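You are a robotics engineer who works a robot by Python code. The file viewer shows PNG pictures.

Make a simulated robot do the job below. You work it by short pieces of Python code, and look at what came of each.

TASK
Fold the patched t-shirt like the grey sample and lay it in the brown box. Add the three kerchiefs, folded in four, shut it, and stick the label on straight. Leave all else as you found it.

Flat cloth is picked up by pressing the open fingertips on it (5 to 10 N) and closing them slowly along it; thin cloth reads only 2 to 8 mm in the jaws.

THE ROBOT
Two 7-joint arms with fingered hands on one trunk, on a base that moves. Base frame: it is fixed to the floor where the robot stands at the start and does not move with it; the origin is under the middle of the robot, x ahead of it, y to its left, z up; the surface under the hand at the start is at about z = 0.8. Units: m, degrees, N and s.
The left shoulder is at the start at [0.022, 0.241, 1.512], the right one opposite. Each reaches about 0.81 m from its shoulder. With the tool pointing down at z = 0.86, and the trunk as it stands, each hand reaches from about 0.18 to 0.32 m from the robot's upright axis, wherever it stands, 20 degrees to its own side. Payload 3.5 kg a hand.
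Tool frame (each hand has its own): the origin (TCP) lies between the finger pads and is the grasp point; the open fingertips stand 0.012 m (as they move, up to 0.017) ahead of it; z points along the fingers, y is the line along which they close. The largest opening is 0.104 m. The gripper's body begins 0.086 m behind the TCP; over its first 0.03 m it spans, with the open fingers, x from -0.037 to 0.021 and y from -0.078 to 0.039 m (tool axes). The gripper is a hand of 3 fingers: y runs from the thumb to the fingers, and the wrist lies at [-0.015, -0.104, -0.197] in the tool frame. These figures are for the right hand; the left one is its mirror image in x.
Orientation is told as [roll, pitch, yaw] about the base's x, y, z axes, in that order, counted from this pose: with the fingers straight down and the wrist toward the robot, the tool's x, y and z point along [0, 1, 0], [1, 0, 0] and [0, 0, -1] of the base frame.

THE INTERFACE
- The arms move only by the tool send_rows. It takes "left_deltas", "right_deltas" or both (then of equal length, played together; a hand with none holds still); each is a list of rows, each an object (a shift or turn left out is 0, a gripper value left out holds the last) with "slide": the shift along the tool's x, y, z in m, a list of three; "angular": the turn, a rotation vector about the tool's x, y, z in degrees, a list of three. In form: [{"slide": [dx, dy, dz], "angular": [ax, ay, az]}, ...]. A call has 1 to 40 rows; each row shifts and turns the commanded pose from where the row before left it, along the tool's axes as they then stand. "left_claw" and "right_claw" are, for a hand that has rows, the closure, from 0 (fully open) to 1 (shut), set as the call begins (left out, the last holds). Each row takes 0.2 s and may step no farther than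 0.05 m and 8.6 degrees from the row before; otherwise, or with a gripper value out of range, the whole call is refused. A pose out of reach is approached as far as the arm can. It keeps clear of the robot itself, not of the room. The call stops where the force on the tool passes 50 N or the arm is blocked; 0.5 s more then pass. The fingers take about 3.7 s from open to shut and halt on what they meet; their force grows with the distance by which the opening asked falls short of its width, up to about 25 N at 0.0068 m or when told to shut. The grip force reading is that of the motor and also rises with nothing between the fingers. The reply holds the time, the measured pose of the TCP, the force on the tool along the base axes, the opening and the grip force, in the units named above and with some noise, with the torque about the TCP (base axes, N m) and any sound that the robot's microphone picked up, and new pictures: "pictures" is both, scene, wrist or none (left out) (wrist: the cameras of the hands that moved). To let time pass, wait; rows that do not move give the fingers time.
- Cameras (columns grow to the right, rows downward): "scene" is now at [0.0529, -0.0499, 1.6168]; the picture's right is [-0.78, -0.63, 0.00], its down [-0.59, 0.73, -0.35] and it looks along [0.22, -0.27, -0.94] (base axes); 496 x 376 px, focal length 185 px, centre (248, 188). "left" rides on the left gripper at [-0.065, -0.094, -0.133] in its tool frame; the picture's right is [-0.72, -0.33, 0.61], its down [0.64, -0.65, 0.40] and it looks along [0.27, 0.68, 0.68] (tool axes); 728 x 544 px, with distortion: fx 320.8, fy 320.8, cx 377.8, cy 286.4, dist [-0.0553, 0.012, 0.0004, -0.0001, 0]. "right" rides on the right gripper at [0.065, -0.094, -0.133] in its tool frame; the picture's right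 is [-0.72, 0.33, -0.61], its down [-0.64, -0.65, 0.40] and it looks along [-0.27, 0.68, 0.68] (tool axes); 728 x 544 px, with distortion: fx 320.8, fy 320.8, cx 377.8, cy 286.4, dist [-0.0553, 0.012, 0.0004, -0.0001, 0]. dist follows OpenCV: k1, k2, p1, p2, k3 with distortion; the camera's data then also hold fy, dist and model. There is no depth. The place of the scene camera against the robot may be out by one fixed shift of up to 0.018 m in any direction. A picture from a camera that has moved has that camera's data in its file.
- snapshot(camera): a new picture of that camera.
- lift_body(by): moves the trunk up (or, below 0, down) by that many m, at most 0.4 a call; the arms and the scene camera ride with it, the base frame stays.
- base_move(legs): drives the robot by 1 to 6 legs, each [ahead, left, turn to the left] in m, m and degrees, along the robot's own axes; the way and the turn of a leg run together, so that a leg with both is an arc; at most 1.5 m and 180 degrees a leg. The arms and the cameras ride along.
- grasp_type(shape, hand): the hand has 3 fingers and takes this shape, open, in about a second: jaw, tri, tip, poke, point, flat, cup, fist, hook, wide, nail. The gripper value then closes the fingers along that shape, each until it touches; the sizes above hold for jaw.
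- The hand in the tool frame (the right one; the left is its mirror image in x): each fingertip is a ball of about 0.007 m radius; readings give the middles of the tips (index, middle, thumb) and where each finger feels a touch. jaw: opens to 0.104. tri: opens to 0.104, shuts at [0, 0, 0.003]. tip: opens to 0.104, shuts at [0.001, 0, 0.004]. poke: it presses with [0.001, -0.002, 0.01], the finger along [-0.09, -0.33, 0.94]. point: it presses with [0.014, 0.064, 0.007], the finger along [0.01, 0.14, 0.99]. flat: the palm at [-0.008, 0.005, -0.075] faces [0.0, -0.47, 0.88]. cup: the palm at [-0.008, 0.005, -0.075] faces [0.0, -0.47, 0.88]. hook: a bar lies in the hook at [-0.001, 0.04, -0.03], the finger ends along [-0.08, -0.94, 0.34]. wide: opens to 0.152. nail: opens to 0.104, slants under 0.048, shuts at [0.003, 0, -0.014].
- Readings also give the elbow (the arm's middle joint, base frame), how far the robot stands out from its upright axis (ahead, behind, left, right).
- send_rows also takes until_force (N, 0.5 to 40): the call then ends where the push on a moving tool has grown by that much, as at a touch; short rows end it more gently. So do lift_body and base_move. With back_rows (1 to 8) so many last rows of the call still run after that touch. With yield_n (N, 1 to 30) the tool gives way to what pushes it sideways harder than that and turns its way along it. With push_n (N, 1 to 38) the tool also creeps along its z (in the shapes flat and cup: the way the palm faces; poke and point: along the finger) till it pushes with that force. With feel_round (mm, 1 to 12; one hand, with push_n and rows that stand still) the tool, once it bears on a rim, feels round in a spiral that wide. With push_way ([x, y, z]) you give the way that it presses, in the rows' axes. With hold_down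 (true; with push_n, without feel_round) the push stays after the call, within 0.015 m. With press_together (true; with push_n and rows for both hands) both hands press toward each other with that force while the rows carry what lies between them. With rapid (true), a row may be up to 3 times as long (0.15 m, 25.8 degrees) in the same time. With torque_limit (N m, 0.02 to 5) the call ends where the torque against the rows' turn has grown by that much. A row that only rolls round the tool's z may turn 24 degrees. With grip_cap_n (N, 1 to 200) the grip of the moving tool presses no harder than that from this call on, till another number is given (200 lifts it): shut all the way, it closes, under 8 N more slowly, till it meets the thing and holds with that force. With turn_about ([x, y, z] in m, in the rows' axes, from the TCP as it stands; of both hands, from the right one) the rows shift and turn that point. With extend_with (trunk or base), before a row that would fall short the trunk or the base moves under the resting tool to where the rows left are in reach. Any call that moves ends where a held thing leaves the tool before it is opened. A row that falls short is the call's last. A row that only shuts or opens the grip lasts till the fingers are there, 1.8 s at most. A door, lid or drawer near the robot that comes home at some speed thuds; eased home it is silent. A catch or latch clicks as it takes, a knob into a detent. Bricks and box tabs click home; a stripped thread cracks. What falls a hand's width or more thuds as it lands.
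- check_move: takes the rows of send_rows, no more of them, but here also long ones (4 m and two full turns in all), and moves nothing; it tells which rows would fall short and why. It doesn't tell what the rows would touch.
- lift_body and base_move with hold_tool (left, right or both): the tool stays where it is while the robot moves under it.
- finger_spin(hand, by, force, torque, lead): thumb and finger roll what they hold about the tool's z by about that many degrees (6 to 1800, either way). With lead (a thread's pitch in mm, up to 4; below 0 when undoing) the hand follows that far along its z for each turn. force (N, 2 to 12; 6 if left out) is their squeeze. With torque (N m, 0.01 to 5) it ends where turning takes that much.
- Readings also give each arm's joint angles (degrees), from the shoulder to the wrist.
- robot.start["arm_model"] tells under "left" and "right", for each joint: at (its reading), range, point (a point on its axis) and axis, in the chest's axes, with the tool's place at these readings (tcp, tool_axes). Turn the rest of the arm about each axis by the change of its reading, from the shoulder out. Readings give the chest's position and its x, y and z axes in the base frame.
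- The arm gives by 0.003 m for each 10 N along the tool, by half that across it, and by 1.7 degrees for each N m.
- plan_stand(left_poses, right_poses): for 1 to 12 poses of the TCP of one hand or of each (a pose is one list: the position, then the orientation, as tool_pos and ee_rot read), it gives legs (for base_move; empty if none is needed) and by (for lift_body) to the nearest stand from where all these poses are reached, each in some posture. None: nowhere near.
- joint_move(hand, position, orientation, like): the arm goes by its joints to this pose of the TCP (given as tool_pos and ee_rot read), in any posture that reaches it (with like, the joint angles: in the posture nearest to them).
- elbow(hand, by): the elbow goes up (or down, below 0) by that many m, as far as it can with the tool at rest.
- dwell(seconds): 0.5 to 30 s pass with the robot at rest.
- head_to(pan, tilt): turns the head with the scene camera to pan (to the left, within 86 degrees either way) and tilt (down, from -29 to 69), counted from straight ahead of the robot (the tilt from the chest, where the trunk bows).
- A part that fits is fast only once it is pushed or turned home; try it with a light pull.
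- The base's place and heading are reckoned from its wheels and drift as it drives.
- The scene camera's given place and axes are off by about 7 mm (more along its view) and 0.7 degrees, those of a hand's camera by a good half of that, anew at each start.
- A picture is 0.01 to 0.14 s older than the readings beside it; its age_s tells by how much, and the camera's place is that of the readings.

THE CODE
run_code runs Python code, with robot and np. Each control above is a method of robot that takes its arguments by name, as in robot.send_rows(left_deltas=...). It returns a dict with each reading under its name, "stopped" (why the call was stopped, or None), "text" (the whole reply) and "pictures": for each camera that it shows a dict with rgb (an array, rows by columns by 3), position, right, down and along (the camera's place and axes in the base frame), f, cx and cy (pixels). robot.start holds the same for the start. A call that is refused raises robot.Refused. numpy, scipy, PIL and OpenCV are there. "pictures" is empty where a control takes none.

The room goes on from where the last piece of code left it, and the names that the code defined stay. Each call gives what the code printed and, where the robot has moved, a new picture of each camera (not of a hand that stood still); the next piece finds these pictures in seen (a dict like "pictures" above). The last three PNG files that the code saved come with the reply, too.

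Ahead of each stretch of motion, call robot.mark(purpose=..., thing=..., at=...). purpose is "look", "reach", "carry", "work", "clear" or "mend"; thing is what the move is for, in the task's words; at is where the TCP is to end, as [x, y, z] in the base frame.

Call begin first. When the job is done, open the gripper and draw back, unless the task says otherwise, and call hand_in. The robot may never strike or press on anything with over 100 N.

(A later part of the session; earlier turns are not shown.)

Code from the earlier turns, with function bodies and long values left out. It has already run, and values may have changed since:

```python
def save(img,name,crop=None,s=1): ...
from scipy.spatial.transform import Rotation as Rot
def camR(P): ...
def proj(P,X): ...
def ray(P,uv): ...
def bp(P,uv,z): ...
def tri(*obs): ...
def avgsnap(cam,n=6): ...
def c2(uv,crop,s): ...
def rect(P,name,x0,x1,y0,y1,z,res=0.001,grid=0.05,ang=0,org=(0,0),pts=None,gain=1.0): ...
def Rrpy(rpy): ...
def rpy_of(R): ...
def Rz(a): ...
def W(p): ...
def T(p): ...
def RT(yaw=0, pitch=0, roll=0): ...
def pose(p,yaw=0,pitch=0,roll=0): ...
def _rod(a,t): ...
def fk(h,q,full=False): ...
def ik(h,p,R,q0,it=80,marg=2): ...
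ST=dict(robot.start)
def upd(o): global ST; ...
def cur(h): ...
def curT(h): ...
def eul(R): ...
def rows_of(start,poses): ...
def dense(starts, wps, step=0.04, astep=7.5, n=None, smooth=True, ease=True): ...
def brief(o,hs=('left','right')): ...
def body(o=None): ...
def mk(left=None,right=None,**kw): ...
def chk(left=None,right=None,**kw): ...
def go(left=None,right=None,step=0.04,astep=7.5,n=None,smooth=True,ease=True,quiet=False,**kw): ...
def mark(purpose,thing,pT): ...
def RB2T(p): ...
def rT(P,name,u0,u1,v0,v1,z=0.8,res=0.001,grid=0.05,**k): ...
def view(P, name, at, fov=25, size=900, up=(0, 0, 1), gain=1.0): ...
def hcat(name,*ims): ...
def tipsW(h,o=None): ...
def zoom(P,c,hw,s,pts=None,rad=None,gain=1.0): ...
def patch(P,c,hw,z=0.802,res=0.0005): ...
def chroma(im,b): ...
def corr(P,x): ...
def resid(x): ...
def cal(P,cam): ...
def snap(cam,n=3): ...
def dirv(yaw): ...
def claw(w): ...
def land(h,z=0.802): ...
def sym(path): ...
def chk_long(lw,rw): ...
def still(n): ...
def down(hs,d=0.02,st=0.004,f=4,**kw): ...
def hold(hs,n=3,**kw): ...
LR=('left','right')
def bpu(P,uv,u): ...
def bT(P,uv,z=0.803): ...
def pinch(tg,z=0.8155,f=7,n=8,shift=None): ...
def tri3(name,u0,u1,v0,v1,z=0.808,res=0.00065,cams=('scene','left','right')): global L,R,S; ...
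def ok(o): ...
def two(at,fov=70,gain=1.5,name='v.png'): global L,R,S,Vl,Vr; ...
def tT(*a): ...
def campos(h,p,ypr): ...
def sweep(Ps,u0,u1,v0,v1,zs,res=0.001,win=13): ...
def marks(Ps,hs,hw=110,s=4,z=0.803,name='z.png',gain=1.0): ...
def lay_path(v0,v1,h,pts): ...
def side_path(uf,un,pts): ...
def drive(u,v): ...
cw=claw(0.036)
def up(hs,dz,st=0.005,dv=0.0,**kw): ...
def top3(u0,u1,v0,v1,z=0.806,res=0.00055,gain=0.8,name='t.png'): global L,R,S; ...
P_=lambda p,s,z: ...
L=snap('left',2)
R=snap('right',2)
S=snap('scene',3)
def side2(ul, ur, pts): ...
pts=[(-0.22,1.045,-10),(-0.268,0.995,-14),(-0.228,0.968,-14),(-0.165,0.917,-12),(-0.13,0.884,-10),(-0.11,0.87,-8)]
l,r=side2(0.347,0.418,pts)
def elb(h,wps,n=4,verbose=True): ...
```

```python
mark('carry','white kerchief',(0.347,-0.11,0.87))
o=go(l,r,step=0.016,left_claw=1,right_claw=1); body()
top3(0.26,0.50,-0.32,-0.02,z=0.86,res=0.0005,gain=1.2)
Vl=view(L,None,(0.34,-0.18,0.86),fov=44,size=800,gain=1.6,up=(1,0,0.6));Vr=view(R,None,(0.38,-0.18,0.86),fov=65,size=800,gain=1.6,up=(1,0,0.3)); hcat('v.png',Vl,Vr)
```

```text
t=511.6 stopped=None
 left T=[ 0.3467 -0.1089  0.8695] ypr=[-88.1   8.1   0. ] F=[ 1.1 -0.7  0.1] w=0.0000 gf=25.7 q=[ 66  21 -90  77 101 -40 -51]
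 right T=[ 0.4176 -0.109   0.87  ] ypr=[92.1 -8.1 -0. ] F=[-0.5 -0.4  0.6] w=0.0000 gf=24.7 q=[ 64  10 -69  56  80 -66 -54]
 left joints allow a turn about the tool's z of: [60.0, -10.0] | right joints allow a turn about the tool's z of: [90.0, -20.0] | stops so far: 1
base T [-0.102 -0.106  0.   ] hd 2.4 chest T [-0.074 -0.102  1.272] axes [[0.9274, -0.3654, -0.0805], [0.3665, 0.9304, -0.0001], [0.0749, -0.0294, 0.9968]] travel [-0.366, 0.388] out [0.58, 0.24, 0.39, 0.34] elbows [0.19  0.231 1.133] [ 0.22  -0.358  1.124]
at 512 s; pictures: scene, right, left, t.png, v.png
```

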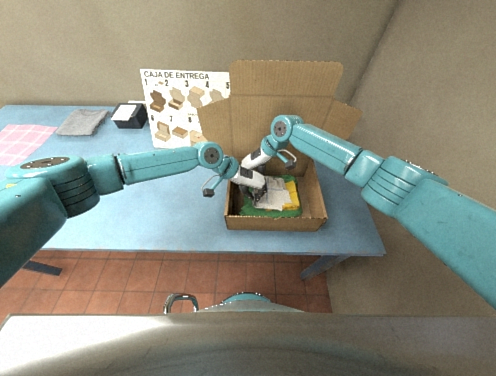

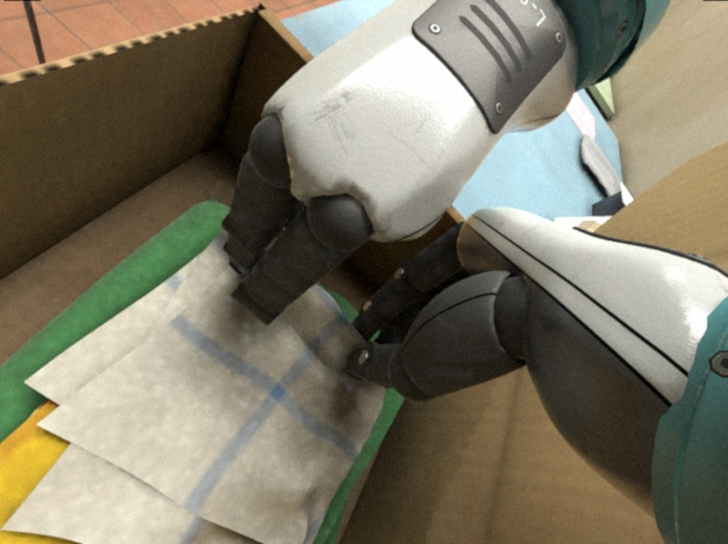

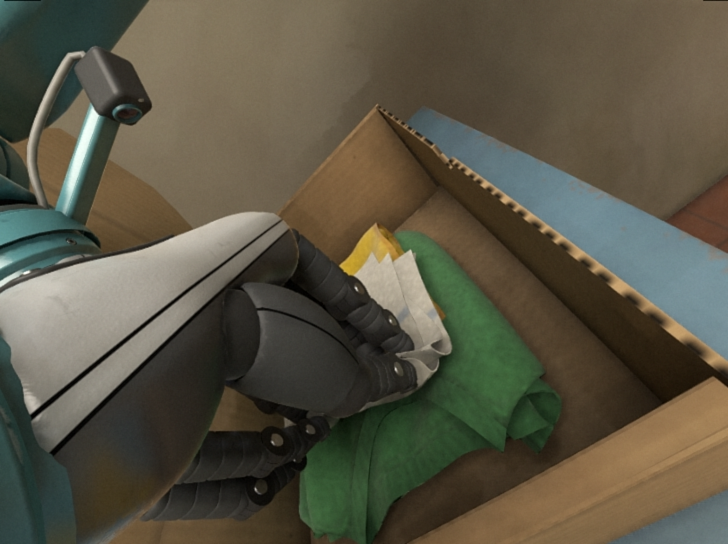

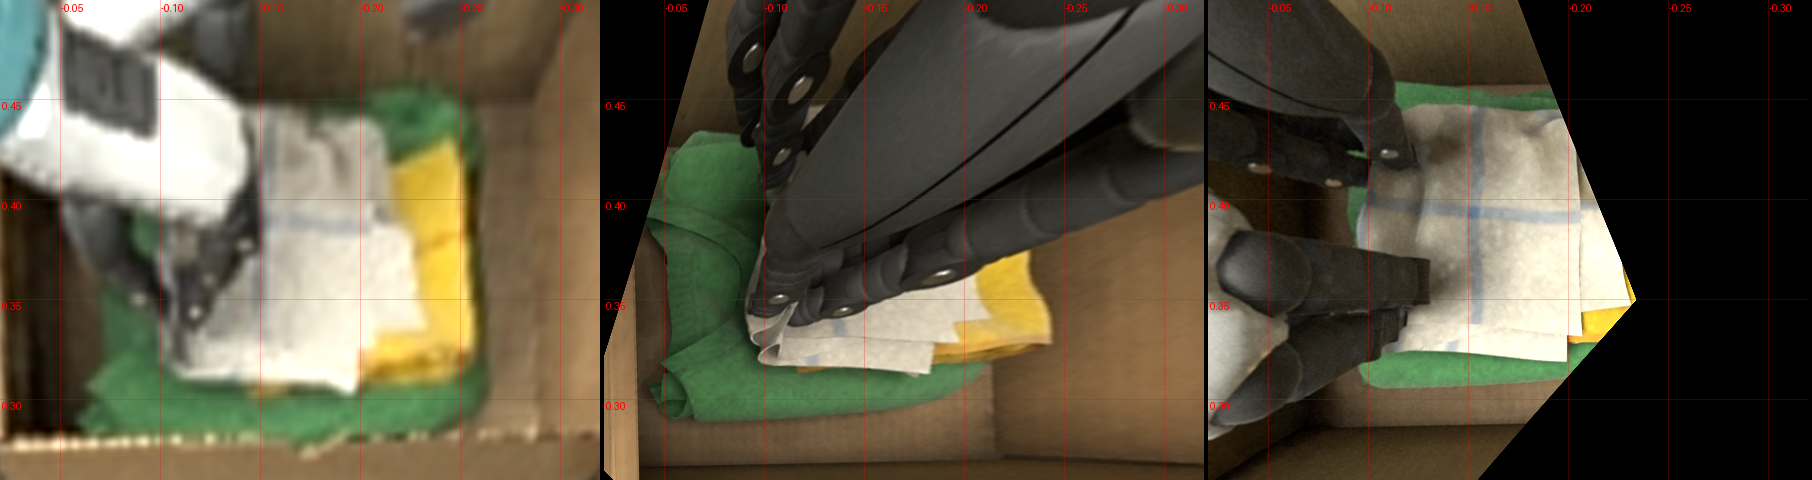

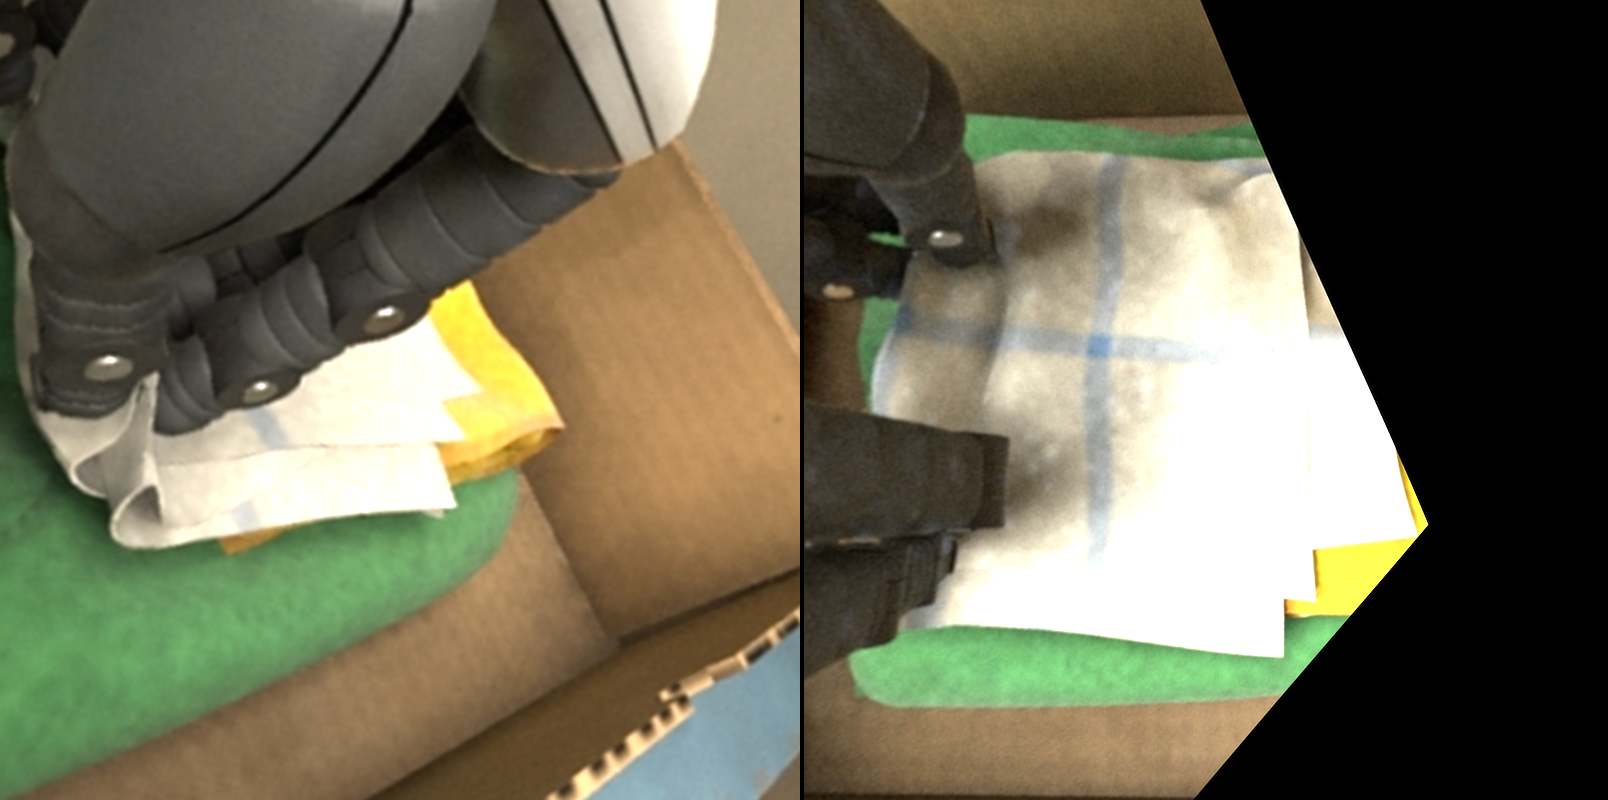

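```python
mark('carry','white kerchief',(0.346,-0.091,0.868))
l=[((0.3455,-0.091,0.868),(-99,2,0))]; r=[((0.4148,-0.105,0.869),(81,-2,0))]
o=chk(l,r,step=0.005)
if ok(o): o=go(l,r,step=0.005,left_claw=1,right_claw=1)
top3(0.26,0.50,-0.32,-0.02,z=0.858,res=0.0005,gain=1.2)
Vl=view(L,None,(0.34,-0.16,0.86),fov=44,size=800,gain=1.4,up=(1,0,0.6));Vr=view(R,None,(0.37,-0.16,0.86),fov=65,size=800,gain=1.2,up=(1,0,0.3)); hcat('v.png',Vl,Vr)
```

```text
4 rows: every row is in reach
left fingertips at the last pose, as now bent (base frame): [[0.273, -0.223, 0.864], [0.286, -0.231, 0.865], [0.285, -0.214, 0.864]]
right fingertips at the last pose, as now bent (base frame): [[0.336, -0.254, 0.865], [0.349, -0.265, 0.865], [0.334, -0.271, 0.867]]
t=513.4 stopped=None
 left T=[ 0.3459 -0.0914  0.8686] ypr=[-99.1   2.2   0. ] F=[ 0.4 -0.8  0.8] w=0.0000 gf=24.1 q=[ 69  18 -89  72 104 -51 -62]
 right T=[ 0.415  -0.1057  0.8697] ypr=[81.2 -1.8 -0.2] F=[-0.2  0.5  0.2] w=0.0000 gf=25.2 q=[ 60  16 -68  66  78 -57 -42]
 left joints allow a turn about the tool's z of: [50.0, -20.0] | right joints allow a turn about the tool's z of: [90.0, -30.0] | stops so far: 1
at 514 s; pictures: scene, right, left, t.png, v.png
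```

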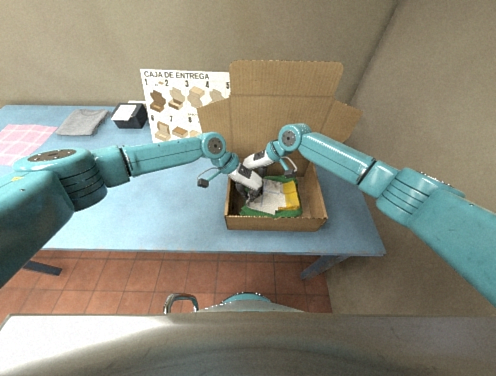

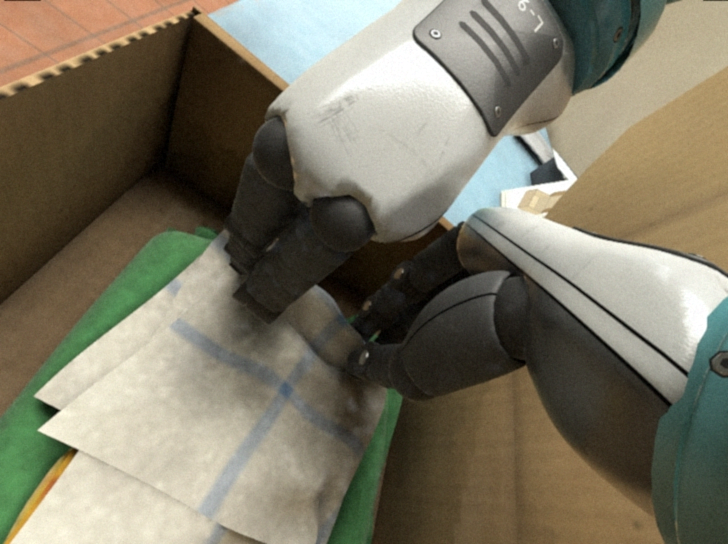

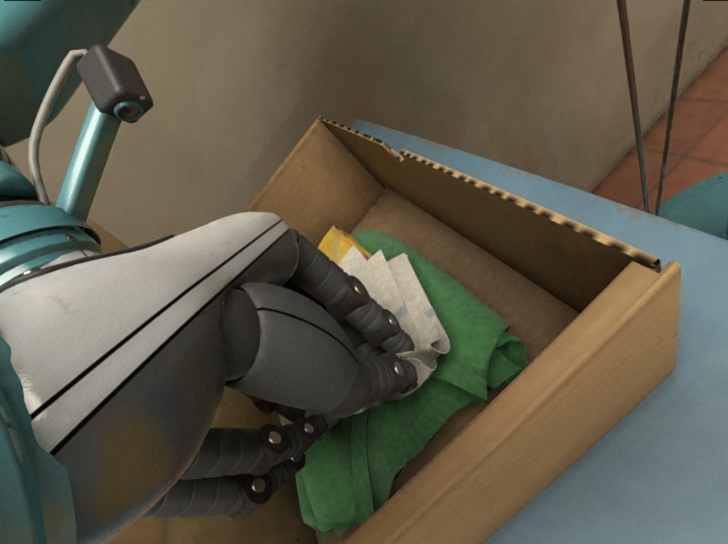

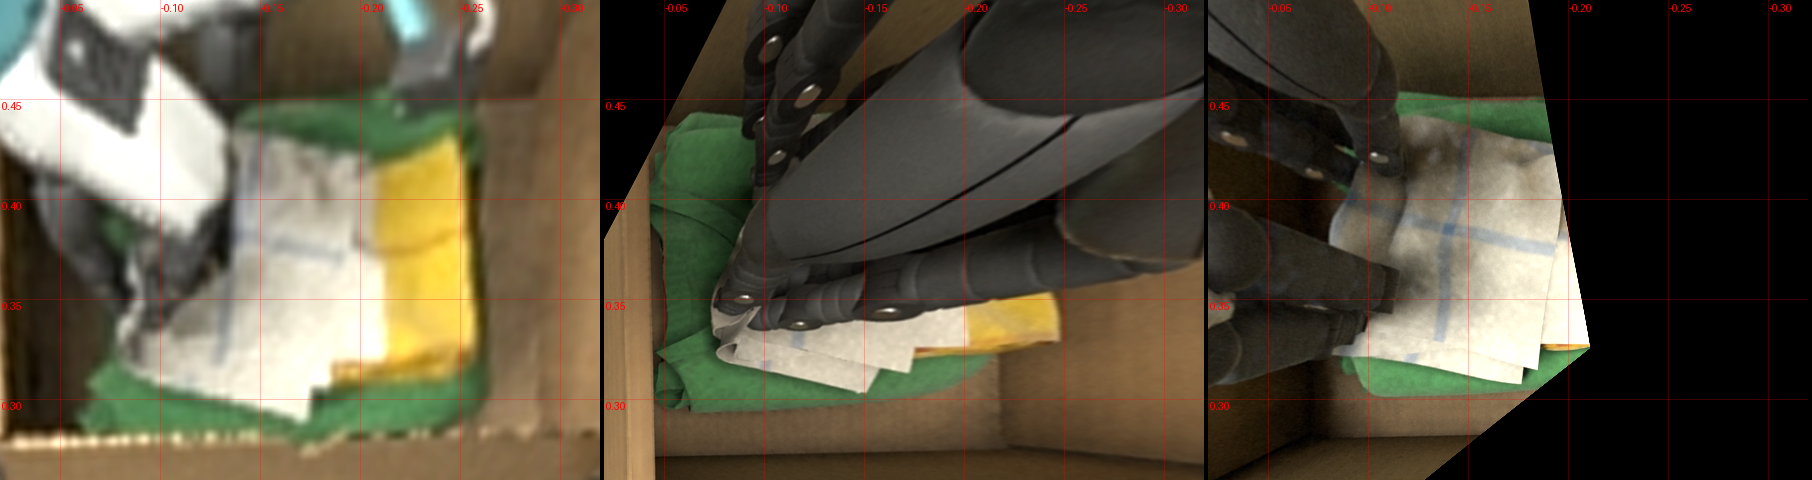

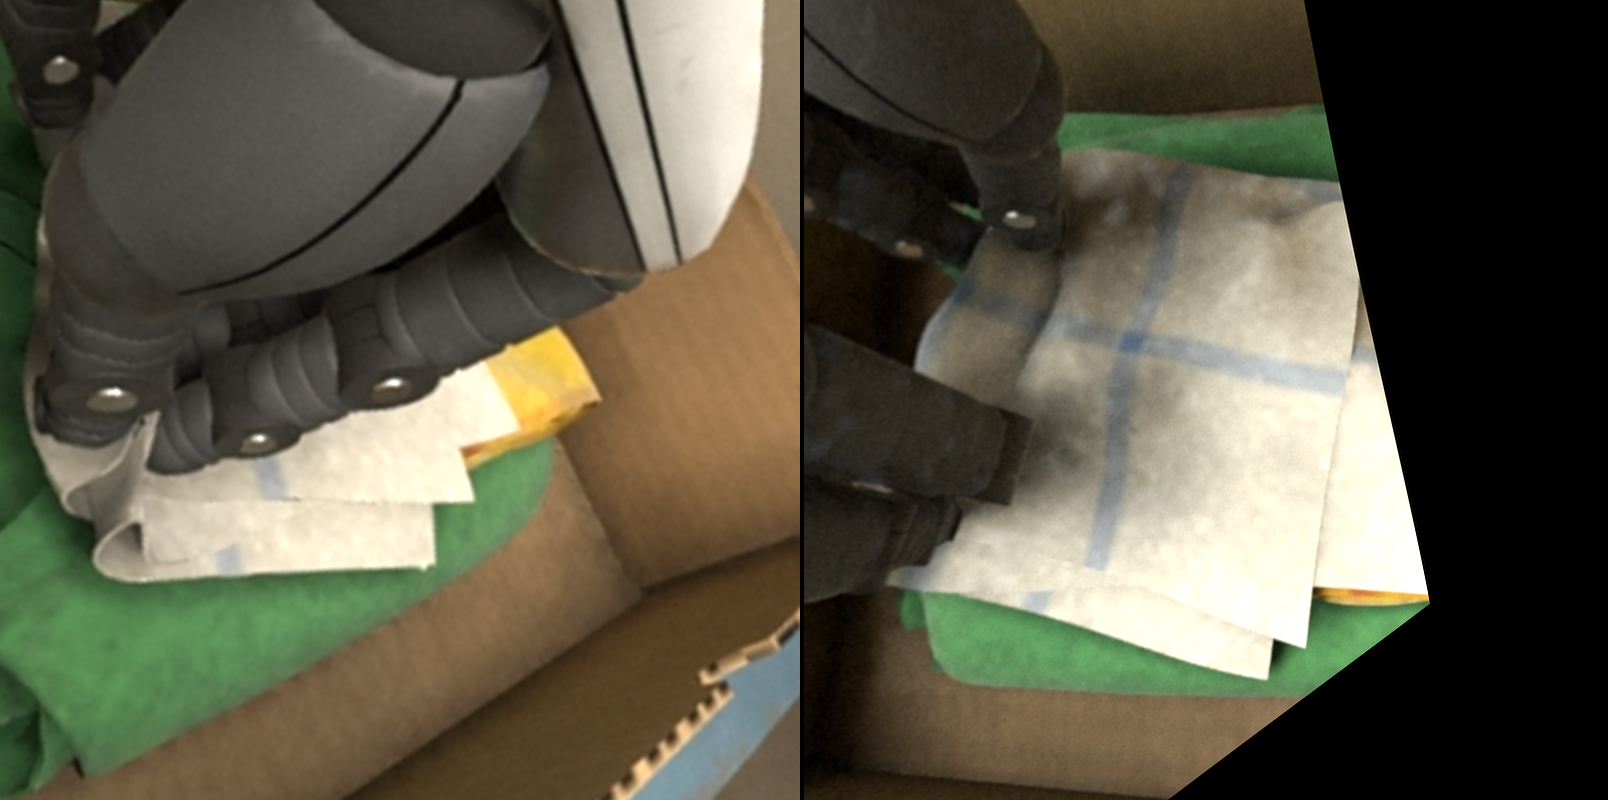

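```python
Vs=view(S,'t.png',(0.35,-0.17,0.855),fov=18,size=800,gain=1.0)
print('L_R',tT((Vl,(515,430)),(Vr,(625,597))))
print('T_R',tT((Vl,(473,501)),(Vr,(501,648))))
print('L_L',tT((Vl,(436,564)),(Vr,(464,680))))
print('grid',np.round(bT(Vr,(327,343),0.86),3))
```

```text
L_R (array([ 0.3279, -0.2121,  0.8502]), [array([2.3, 3.1]), array([-1.2, -4.7])])
T_R (array([ 0.3142, -0.1846,  0.8484]), [array([1.2, 1.6]), array([-0.4, -2.3])])
L_L (array([ 0.3042, -0.1756,  0.837 ]), [array([0.6, 0.8]), array([-0.1, -1. ])])
grid [[ 0.385 -0.141  0.86 ]]
at 514 s; pictures: t.png
```

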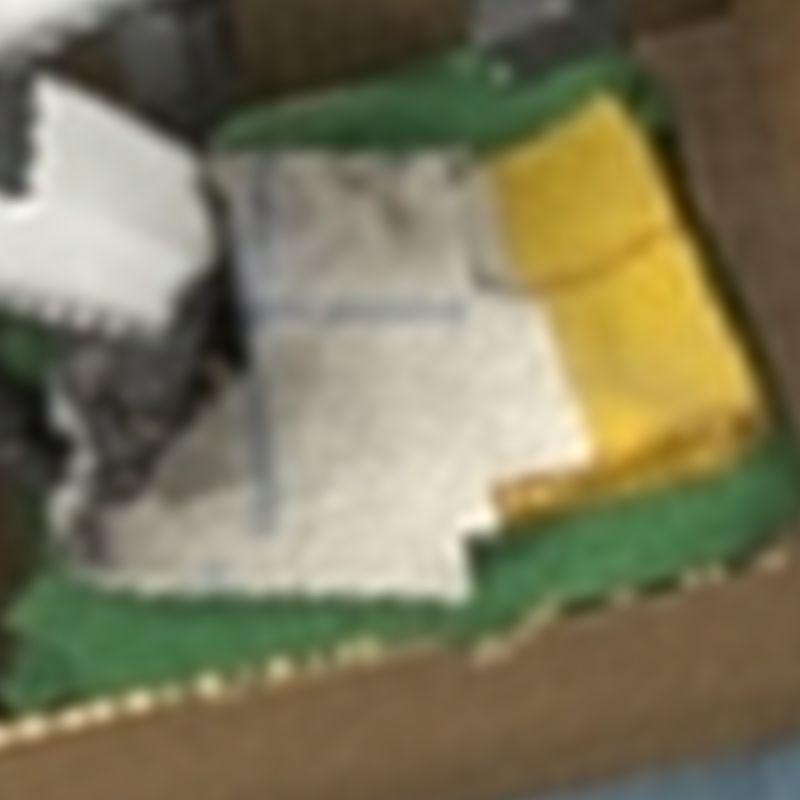

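```python
mark('clear','white kerchief',(0.345,-0.10,0.95))
c3=claw(0.028)
o=go([((0.3455,-0.090,0.869),(-99,0,0))],[((0.4148,-0.103,0.87),(81,0,0))],n=6,left_claw=c3,right_claw=c3)
l=[((0.343,-0.088,0.905),(-97,0,0)),((0.335,-0.07,0.955),(-80,0,0))]; r=[((0.415,-0.102,0.905),(81,0,0)),((0.405,-0.125,0.955),(70,0,0))]
o=chk(l,r,step=0.025)
if ok(o): o=go(l,r,step=0.025,left_claw=cw,right_claw=cw)
top3(0.26,0.50,-0.32,-0.02,z=0.852,res=0.0005,gain=1.1)
```

```text
t=514.9 stopped=None
 left T=[ 0.3455 -0.09    0.8692] ypr=[-99.   -0.1  -0.2] F=[ 0.1 -0.1 -0.1] w=0.0283 gf=0.2 q=[ 70  18 -91  72 102 -52 -59]
 right T=[ 0.4152 -0.1037  0.8694] ypr=[80.8 -0.3  0. ] F=[0.7 0.4 0.5] w=0.0283 gf=0.0 q=[ 59  16 -67  66  79 -56 -43]
 left joints allow a turn about the tool's z of: [50.0, -20.0] | right joints allow a turn about the tool's z of: [90.0, -30.0] | stops so far: 1
4 rows: every row is in reach
left fingertips at the last pose, as now bent (base frame): [[0.267, -0.218, 0.951], [0.284, -0.222, 0.951], [0.283, -0.177, 0.952]]
right fingertips at the last pose, as now bent (base frame): [[0.331, -0.258, 0.951], [0.344, -0.269, 0.951], [0.306, -0.293, 0.952]]
t=516.3 stopped=None
 left T=[ 0.3351 -0.0707  0.9553] ypr=[-79.8   0.1   0.4] F=[0.1 0.3 0.1] w=0.0347 gf=0.1 q=[ 81  30 -94  98  87 -45 -17]
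 right T=[ 0.4054 -0.1244  0.9551] ypr=[69.6  0.1  0.1] F=[0.8 0.7 0.7] w=0.0344 gf=0.1 q=[ 62  26 -65  88  71 -62 -16]
 left joints allow a turn about the tool's z of: [120.0, -140.0] | right joints allow a turn about the tool's z of: [80.0, -70.0] | stops so far: 1
at 516 s; pictures: scene, right, left, t.png
```

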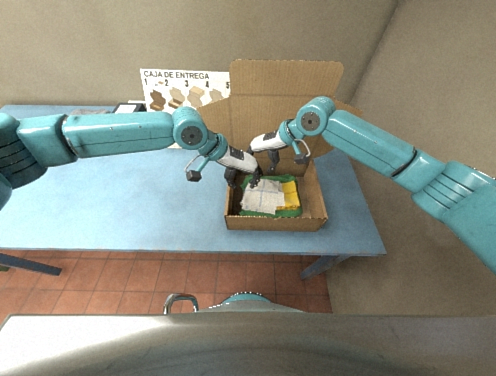

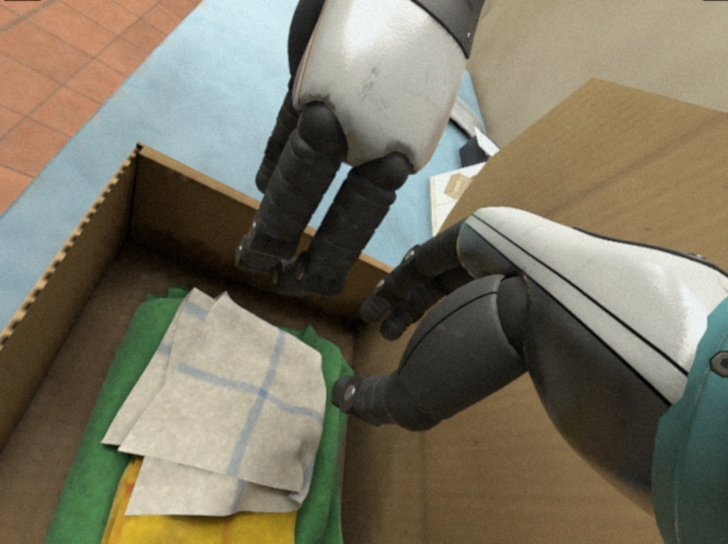

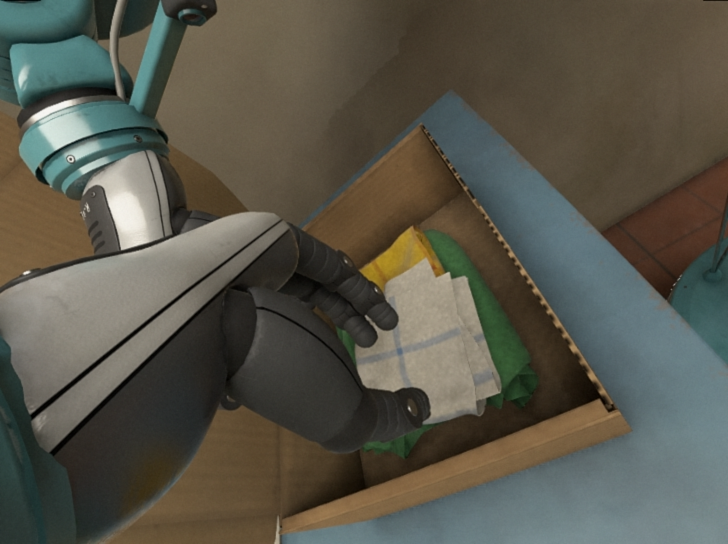

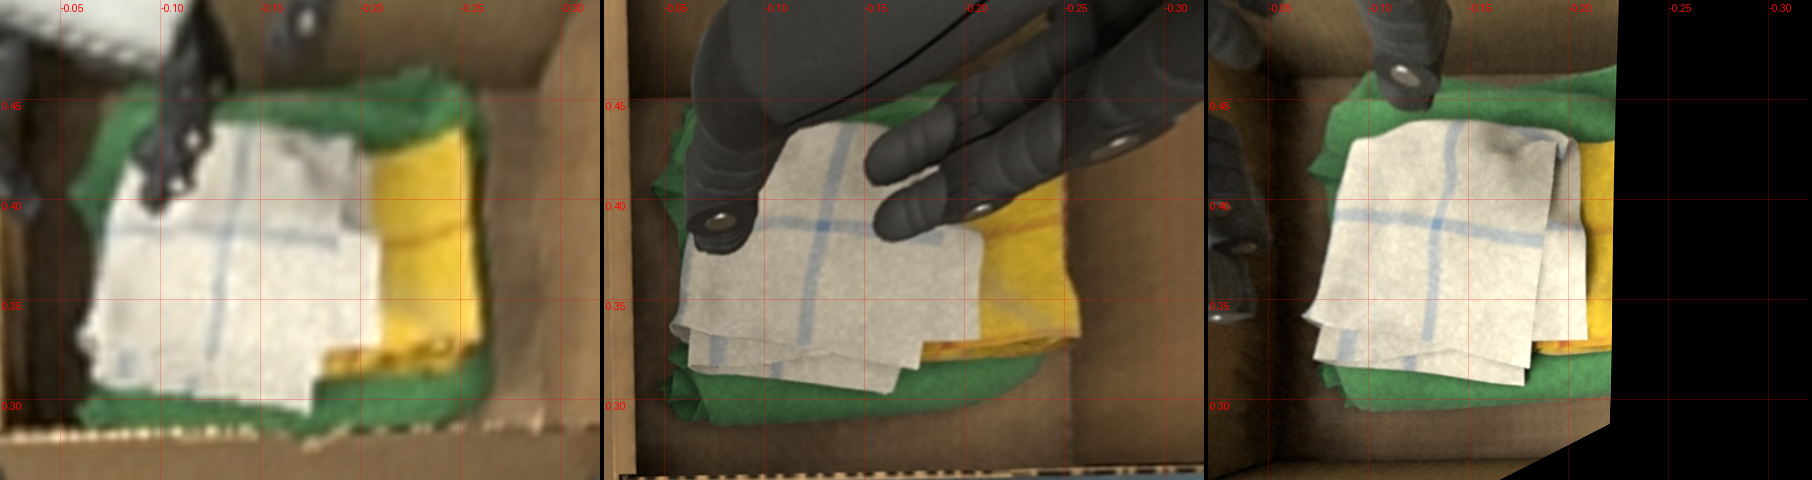

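```python
mark('reach','pink kerchief',(0.445,1.02,0.955))
o=drive(0.005,0.99)
S=snap('scene',6);L=snap('left',2);R=snap('right',2)
rT(S,'u.png',0.1,0.85,0.70,1.30,z=0.802,res=0.0009,gain=0.85)
top3(0.46,0.82,0.81,1.17,z=0.803,res=0.0006,gain=0.9)
```

```text
t=522.1 stopped=None
 left T=[0.448  1.0148 0.9548] ypr=[-80.2   0.1   0.4] F=[-0.5 -0.2  0.9] w=0.0347 gf=0.0 q=[ 81  30 -94  98  87 -45 -18]
 right T=[0.5184 0.9603 0.9551] ypr=[69.3  0.1  0.2] F=[0.7 0.2 0.5] w=0.0344 gf=0.1 q=[ 62  26 -65  88  71 -62 -16]
 stops so far: 1
base T [0.012 0.987 0.   ] hd 1.8 chest T [0.04  0.986 1.272] axes [[0.925, -0.3713, -0.0811], [0.3726, 0.928, 0.0005], [0.0751, -0.0306, 0.9967]] travel [-0.366, 0.388] out [0.55, 0.24, 0.43, 0.43] elbows [0.314 1.364 1.203] [0.316 0.644 1.13 ]
at 522 s; pictures: scene, right, left, u.png, t.png
```

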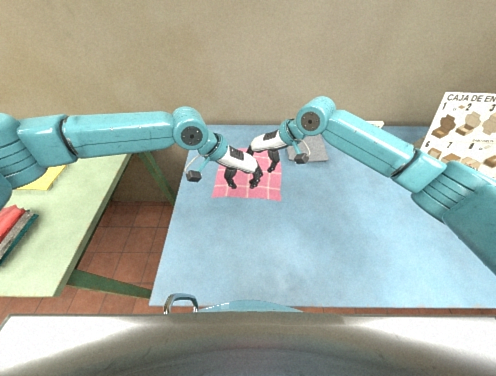

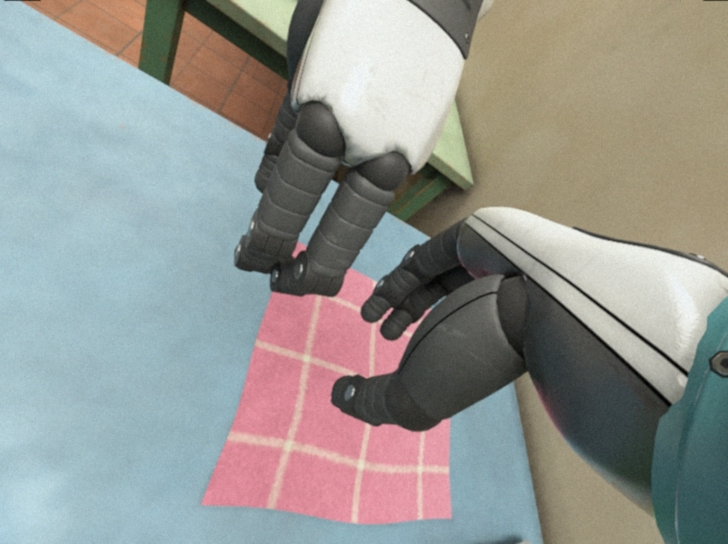

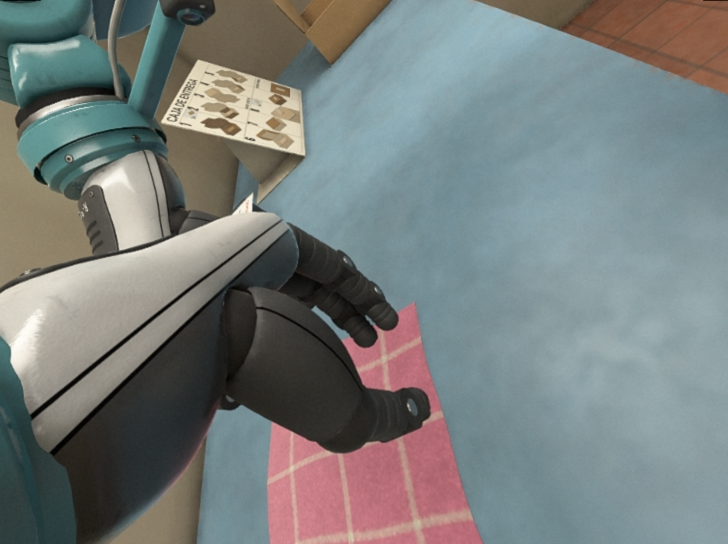

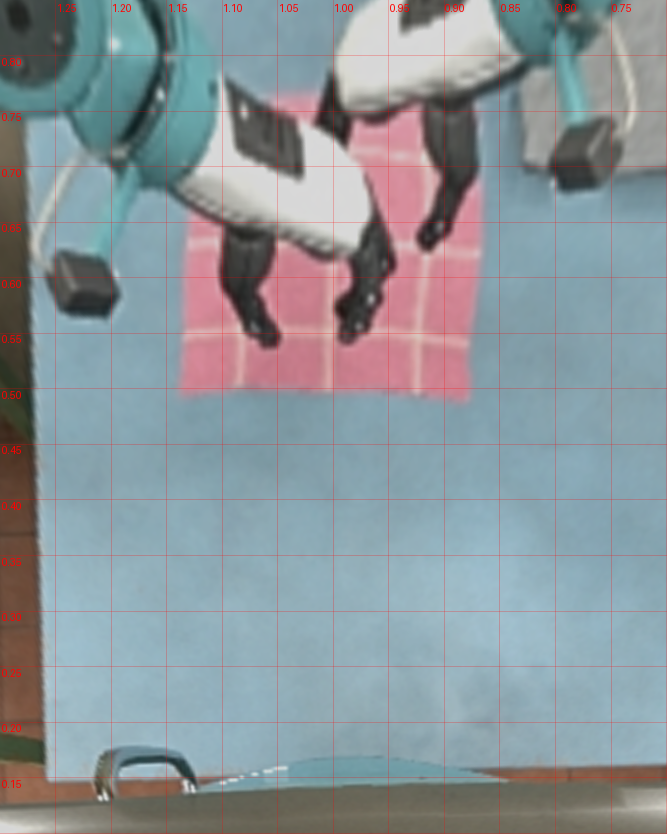

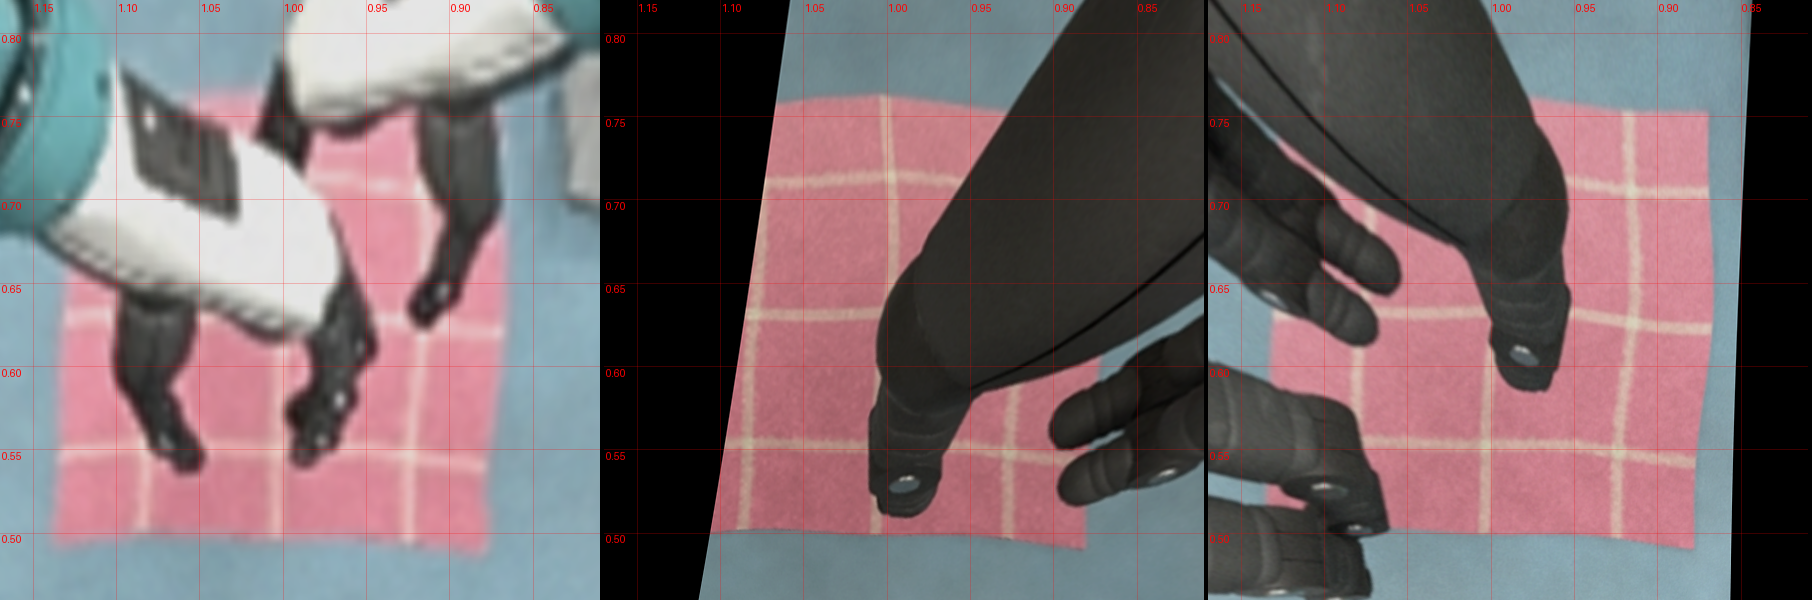

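```python
mark('reach','pink kerchief',(0.63,1.113,0.813))
cw=claw(0.038)
l=[((0.545,1.075,0.92),(-40,0,0)),((0.630,1.113,0.835),(-2,0,0))]
r=[((0.575,0.91,0.92),(35,0,0)),((0.6225,0.886,0.835),(-2,0,0))]
o=chk(l+[((0.630,1.113,0.811),None)],r+[((0.6225,0.886,0.811),None)],step=0.03)
if ok(o):
    o=go(l,r,step=0.03,left_claw=cw,right_claw=cw)
    L=snap('left',2);R=snap('right',2); marks([L,R],['left','right'])
```

```text
12 rows: every row is in reach
left fingertips at the last pose, as now bent (base frame): [[1.044, 0.75, 0.807], [1.052, 0.765, 0.807], [1.001, 0.778, 0.808]]
right fingertips at the last pose, as now bent (base frame): [[0.951, 0.556, 0.807], [0.944, 0.541, 0.807], [0.903, 0.573, 0.808]]
t=524.9 stopped=None
 left T=[0.6301 1.1135 0.8353] ypr=[-2.  -0.1  0.1] F=[-0.6 -0.1  0.8] w=0.0372 gf=0.0 q=[ 67  15 -88  56  38 -46  58]
 right T=[0.6225 0.8872 0.8356] ypr=[-1.8 -0.1  0.2] F=[0.4 0.5 0.7] w=0.0370 gf=0.2 q=[ 52  14 -60  63  17 -60  53]
 left joints allow a turn about the tool's z of: [20.0, -50.0] | right joints allow a turn about the tool's z of: [50.0, -60.0] | stops so far: 1
at 525 s; pictures: scene, right, left, z.png
```

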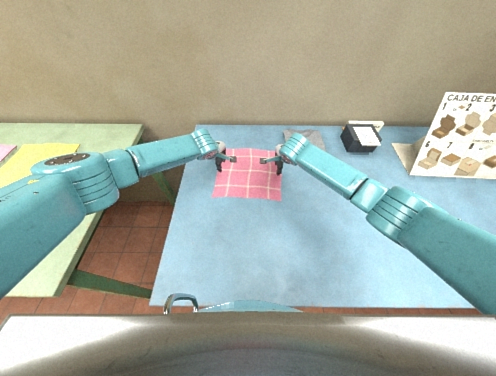

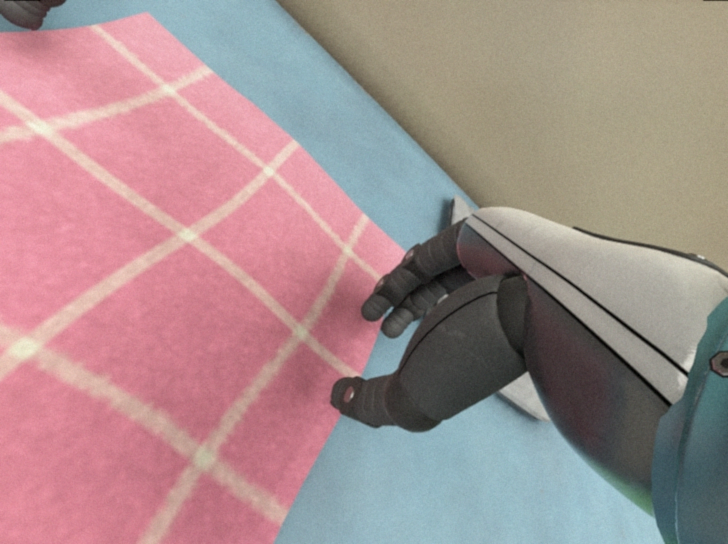

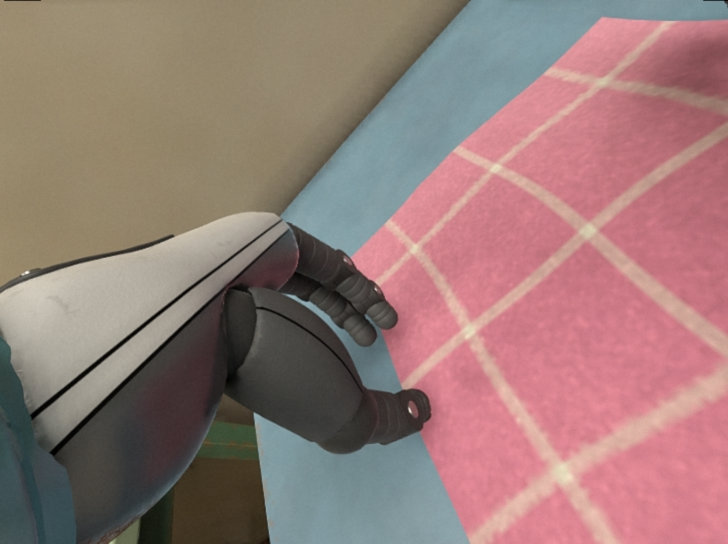

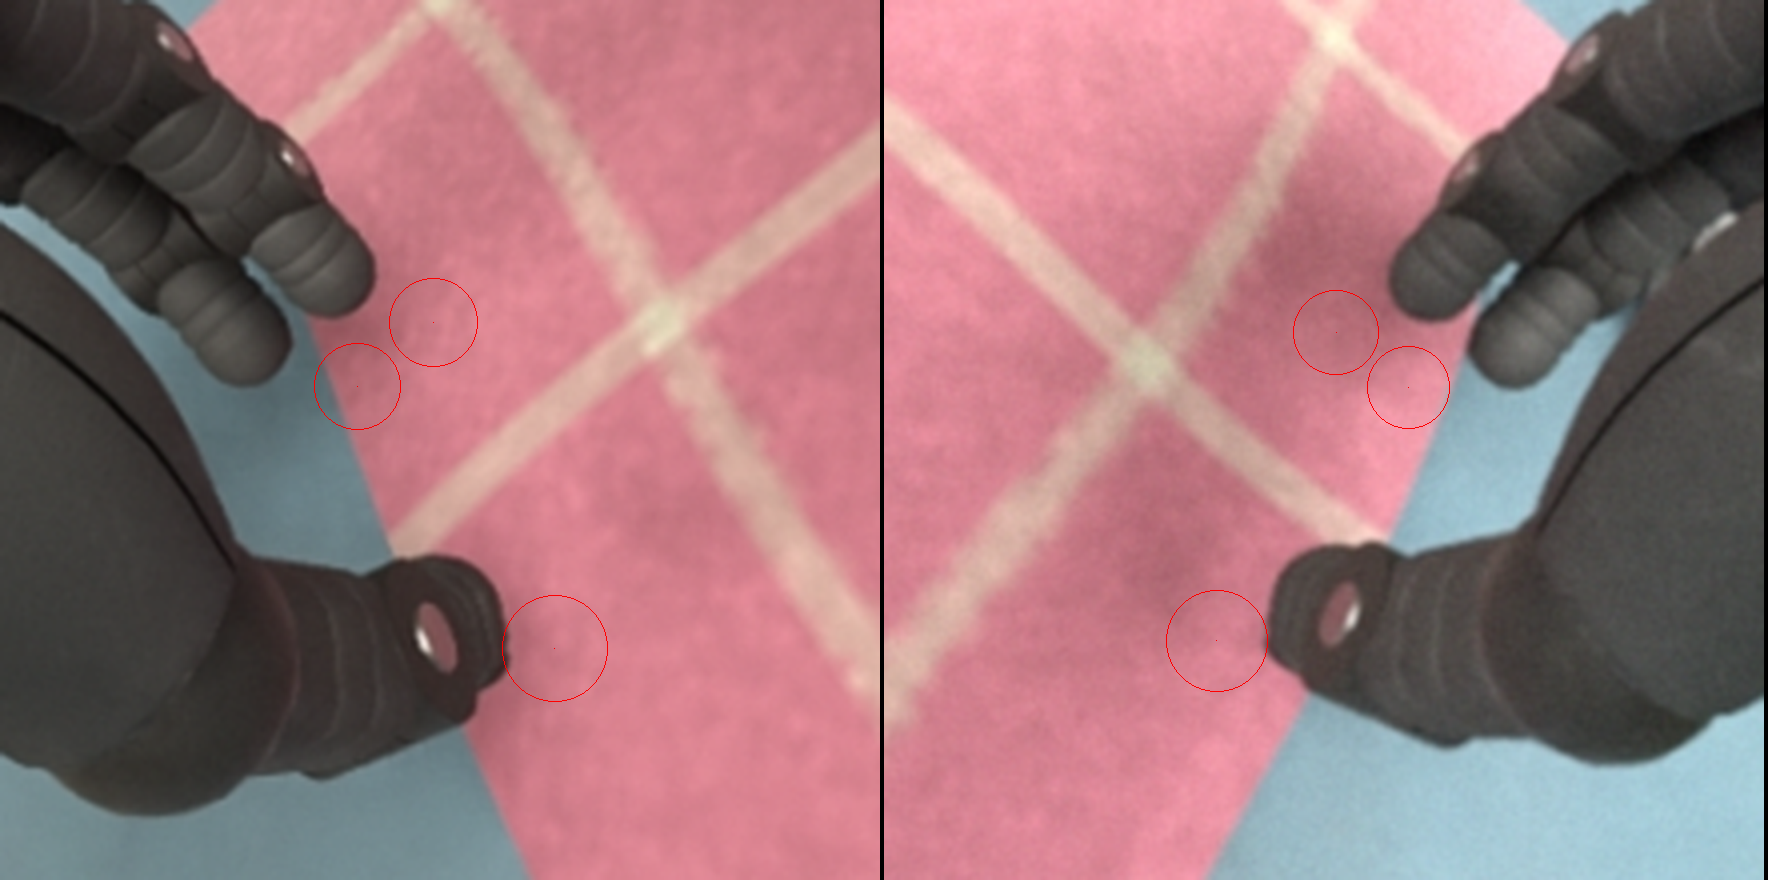

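```python
o=go([((0.6295,1.112,0.82),None)],[((0.622,0.887,0.82),None)],step=0.014,left_claw=cw,right_claw=cw,quiet=True)
o=pinch({'left':None,'right':None},z=0.8145,f=7,n=10,shift={'left':(0,-0.003),'right':(0,0.003)})
o=up(LR,0.022,dv=0.001)
held=o['right_finger_force']>15 and o['left_finger_force']>15
print(held,ST['left_fingertips'],ST['right_fingertips'])
two((0.625,1.0,0.82),fov=100,gain=1.0)
```

```text
pressed [('left', 0.8122, 6.3, 0.0381), ('right', 0.8124, 5.9, 0.0375)]
t=530.1 stopped=None
 left T=[0.6293 1.1077 0.8116] ypr=[-2.2  0.1  0.1] F=[-0.5 -0.2  5.8] w=0.0000 gf=25.1 q=[ 65  12 -88  50  36 -42  57]
 right T=[0.622  0.8903 0.8121] ypr=[-2.1  0.2 -0.2] F=[ 1.  -0.   4.8] w=0.0000 gf=25.1 q=[ 51  11 -60  57  15 -55  54]
 left_mean force: [-0.37, 0.28, 6.9] | right_mean force: [0.25, -0.04, 6.5] | left joints allow a turn about the tool's z of: [20.0, -40.0] | right joints allow a turn about the tool's z of: [40.0, -40.0] | stops so far: 1
t=532.0 stopped=None
 left T=[0.6294 1.1081 0.8311] ypr=[-2.1 -0.   0.2] F=[-0.7  0.3 -0.3] w=0.0000 gf=2.8 q=[ 66  14 -87  55  36 -46  58]
 right T=[0.6225 0.8903 0.8317] ypr=[-2.1  0.1 -0.2] F=[ 0.5  0.4 -0.2] w=0.0000 gf=3.0 q=[ 52  12 -59  62  16 -59  53]
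 left joints allow a turn about the tool's z of: [20.0, -50.0] | right joints allow a turn about the tool's z of: [50.0, -60.0] | stops so far: 1
False [[-0.0065, 0.003, 0.0032], [0.0117, 0.0027, 0.0041], [0.0009, -0.0034, 0.002]] [[0.0075, 0.0019, 0.0037], [-0.0118, 0.0018, 0.0029], [-0.0004, -0.0041, 0.0012]]
at 532 s; pictures: scene, right, left, v.png
```

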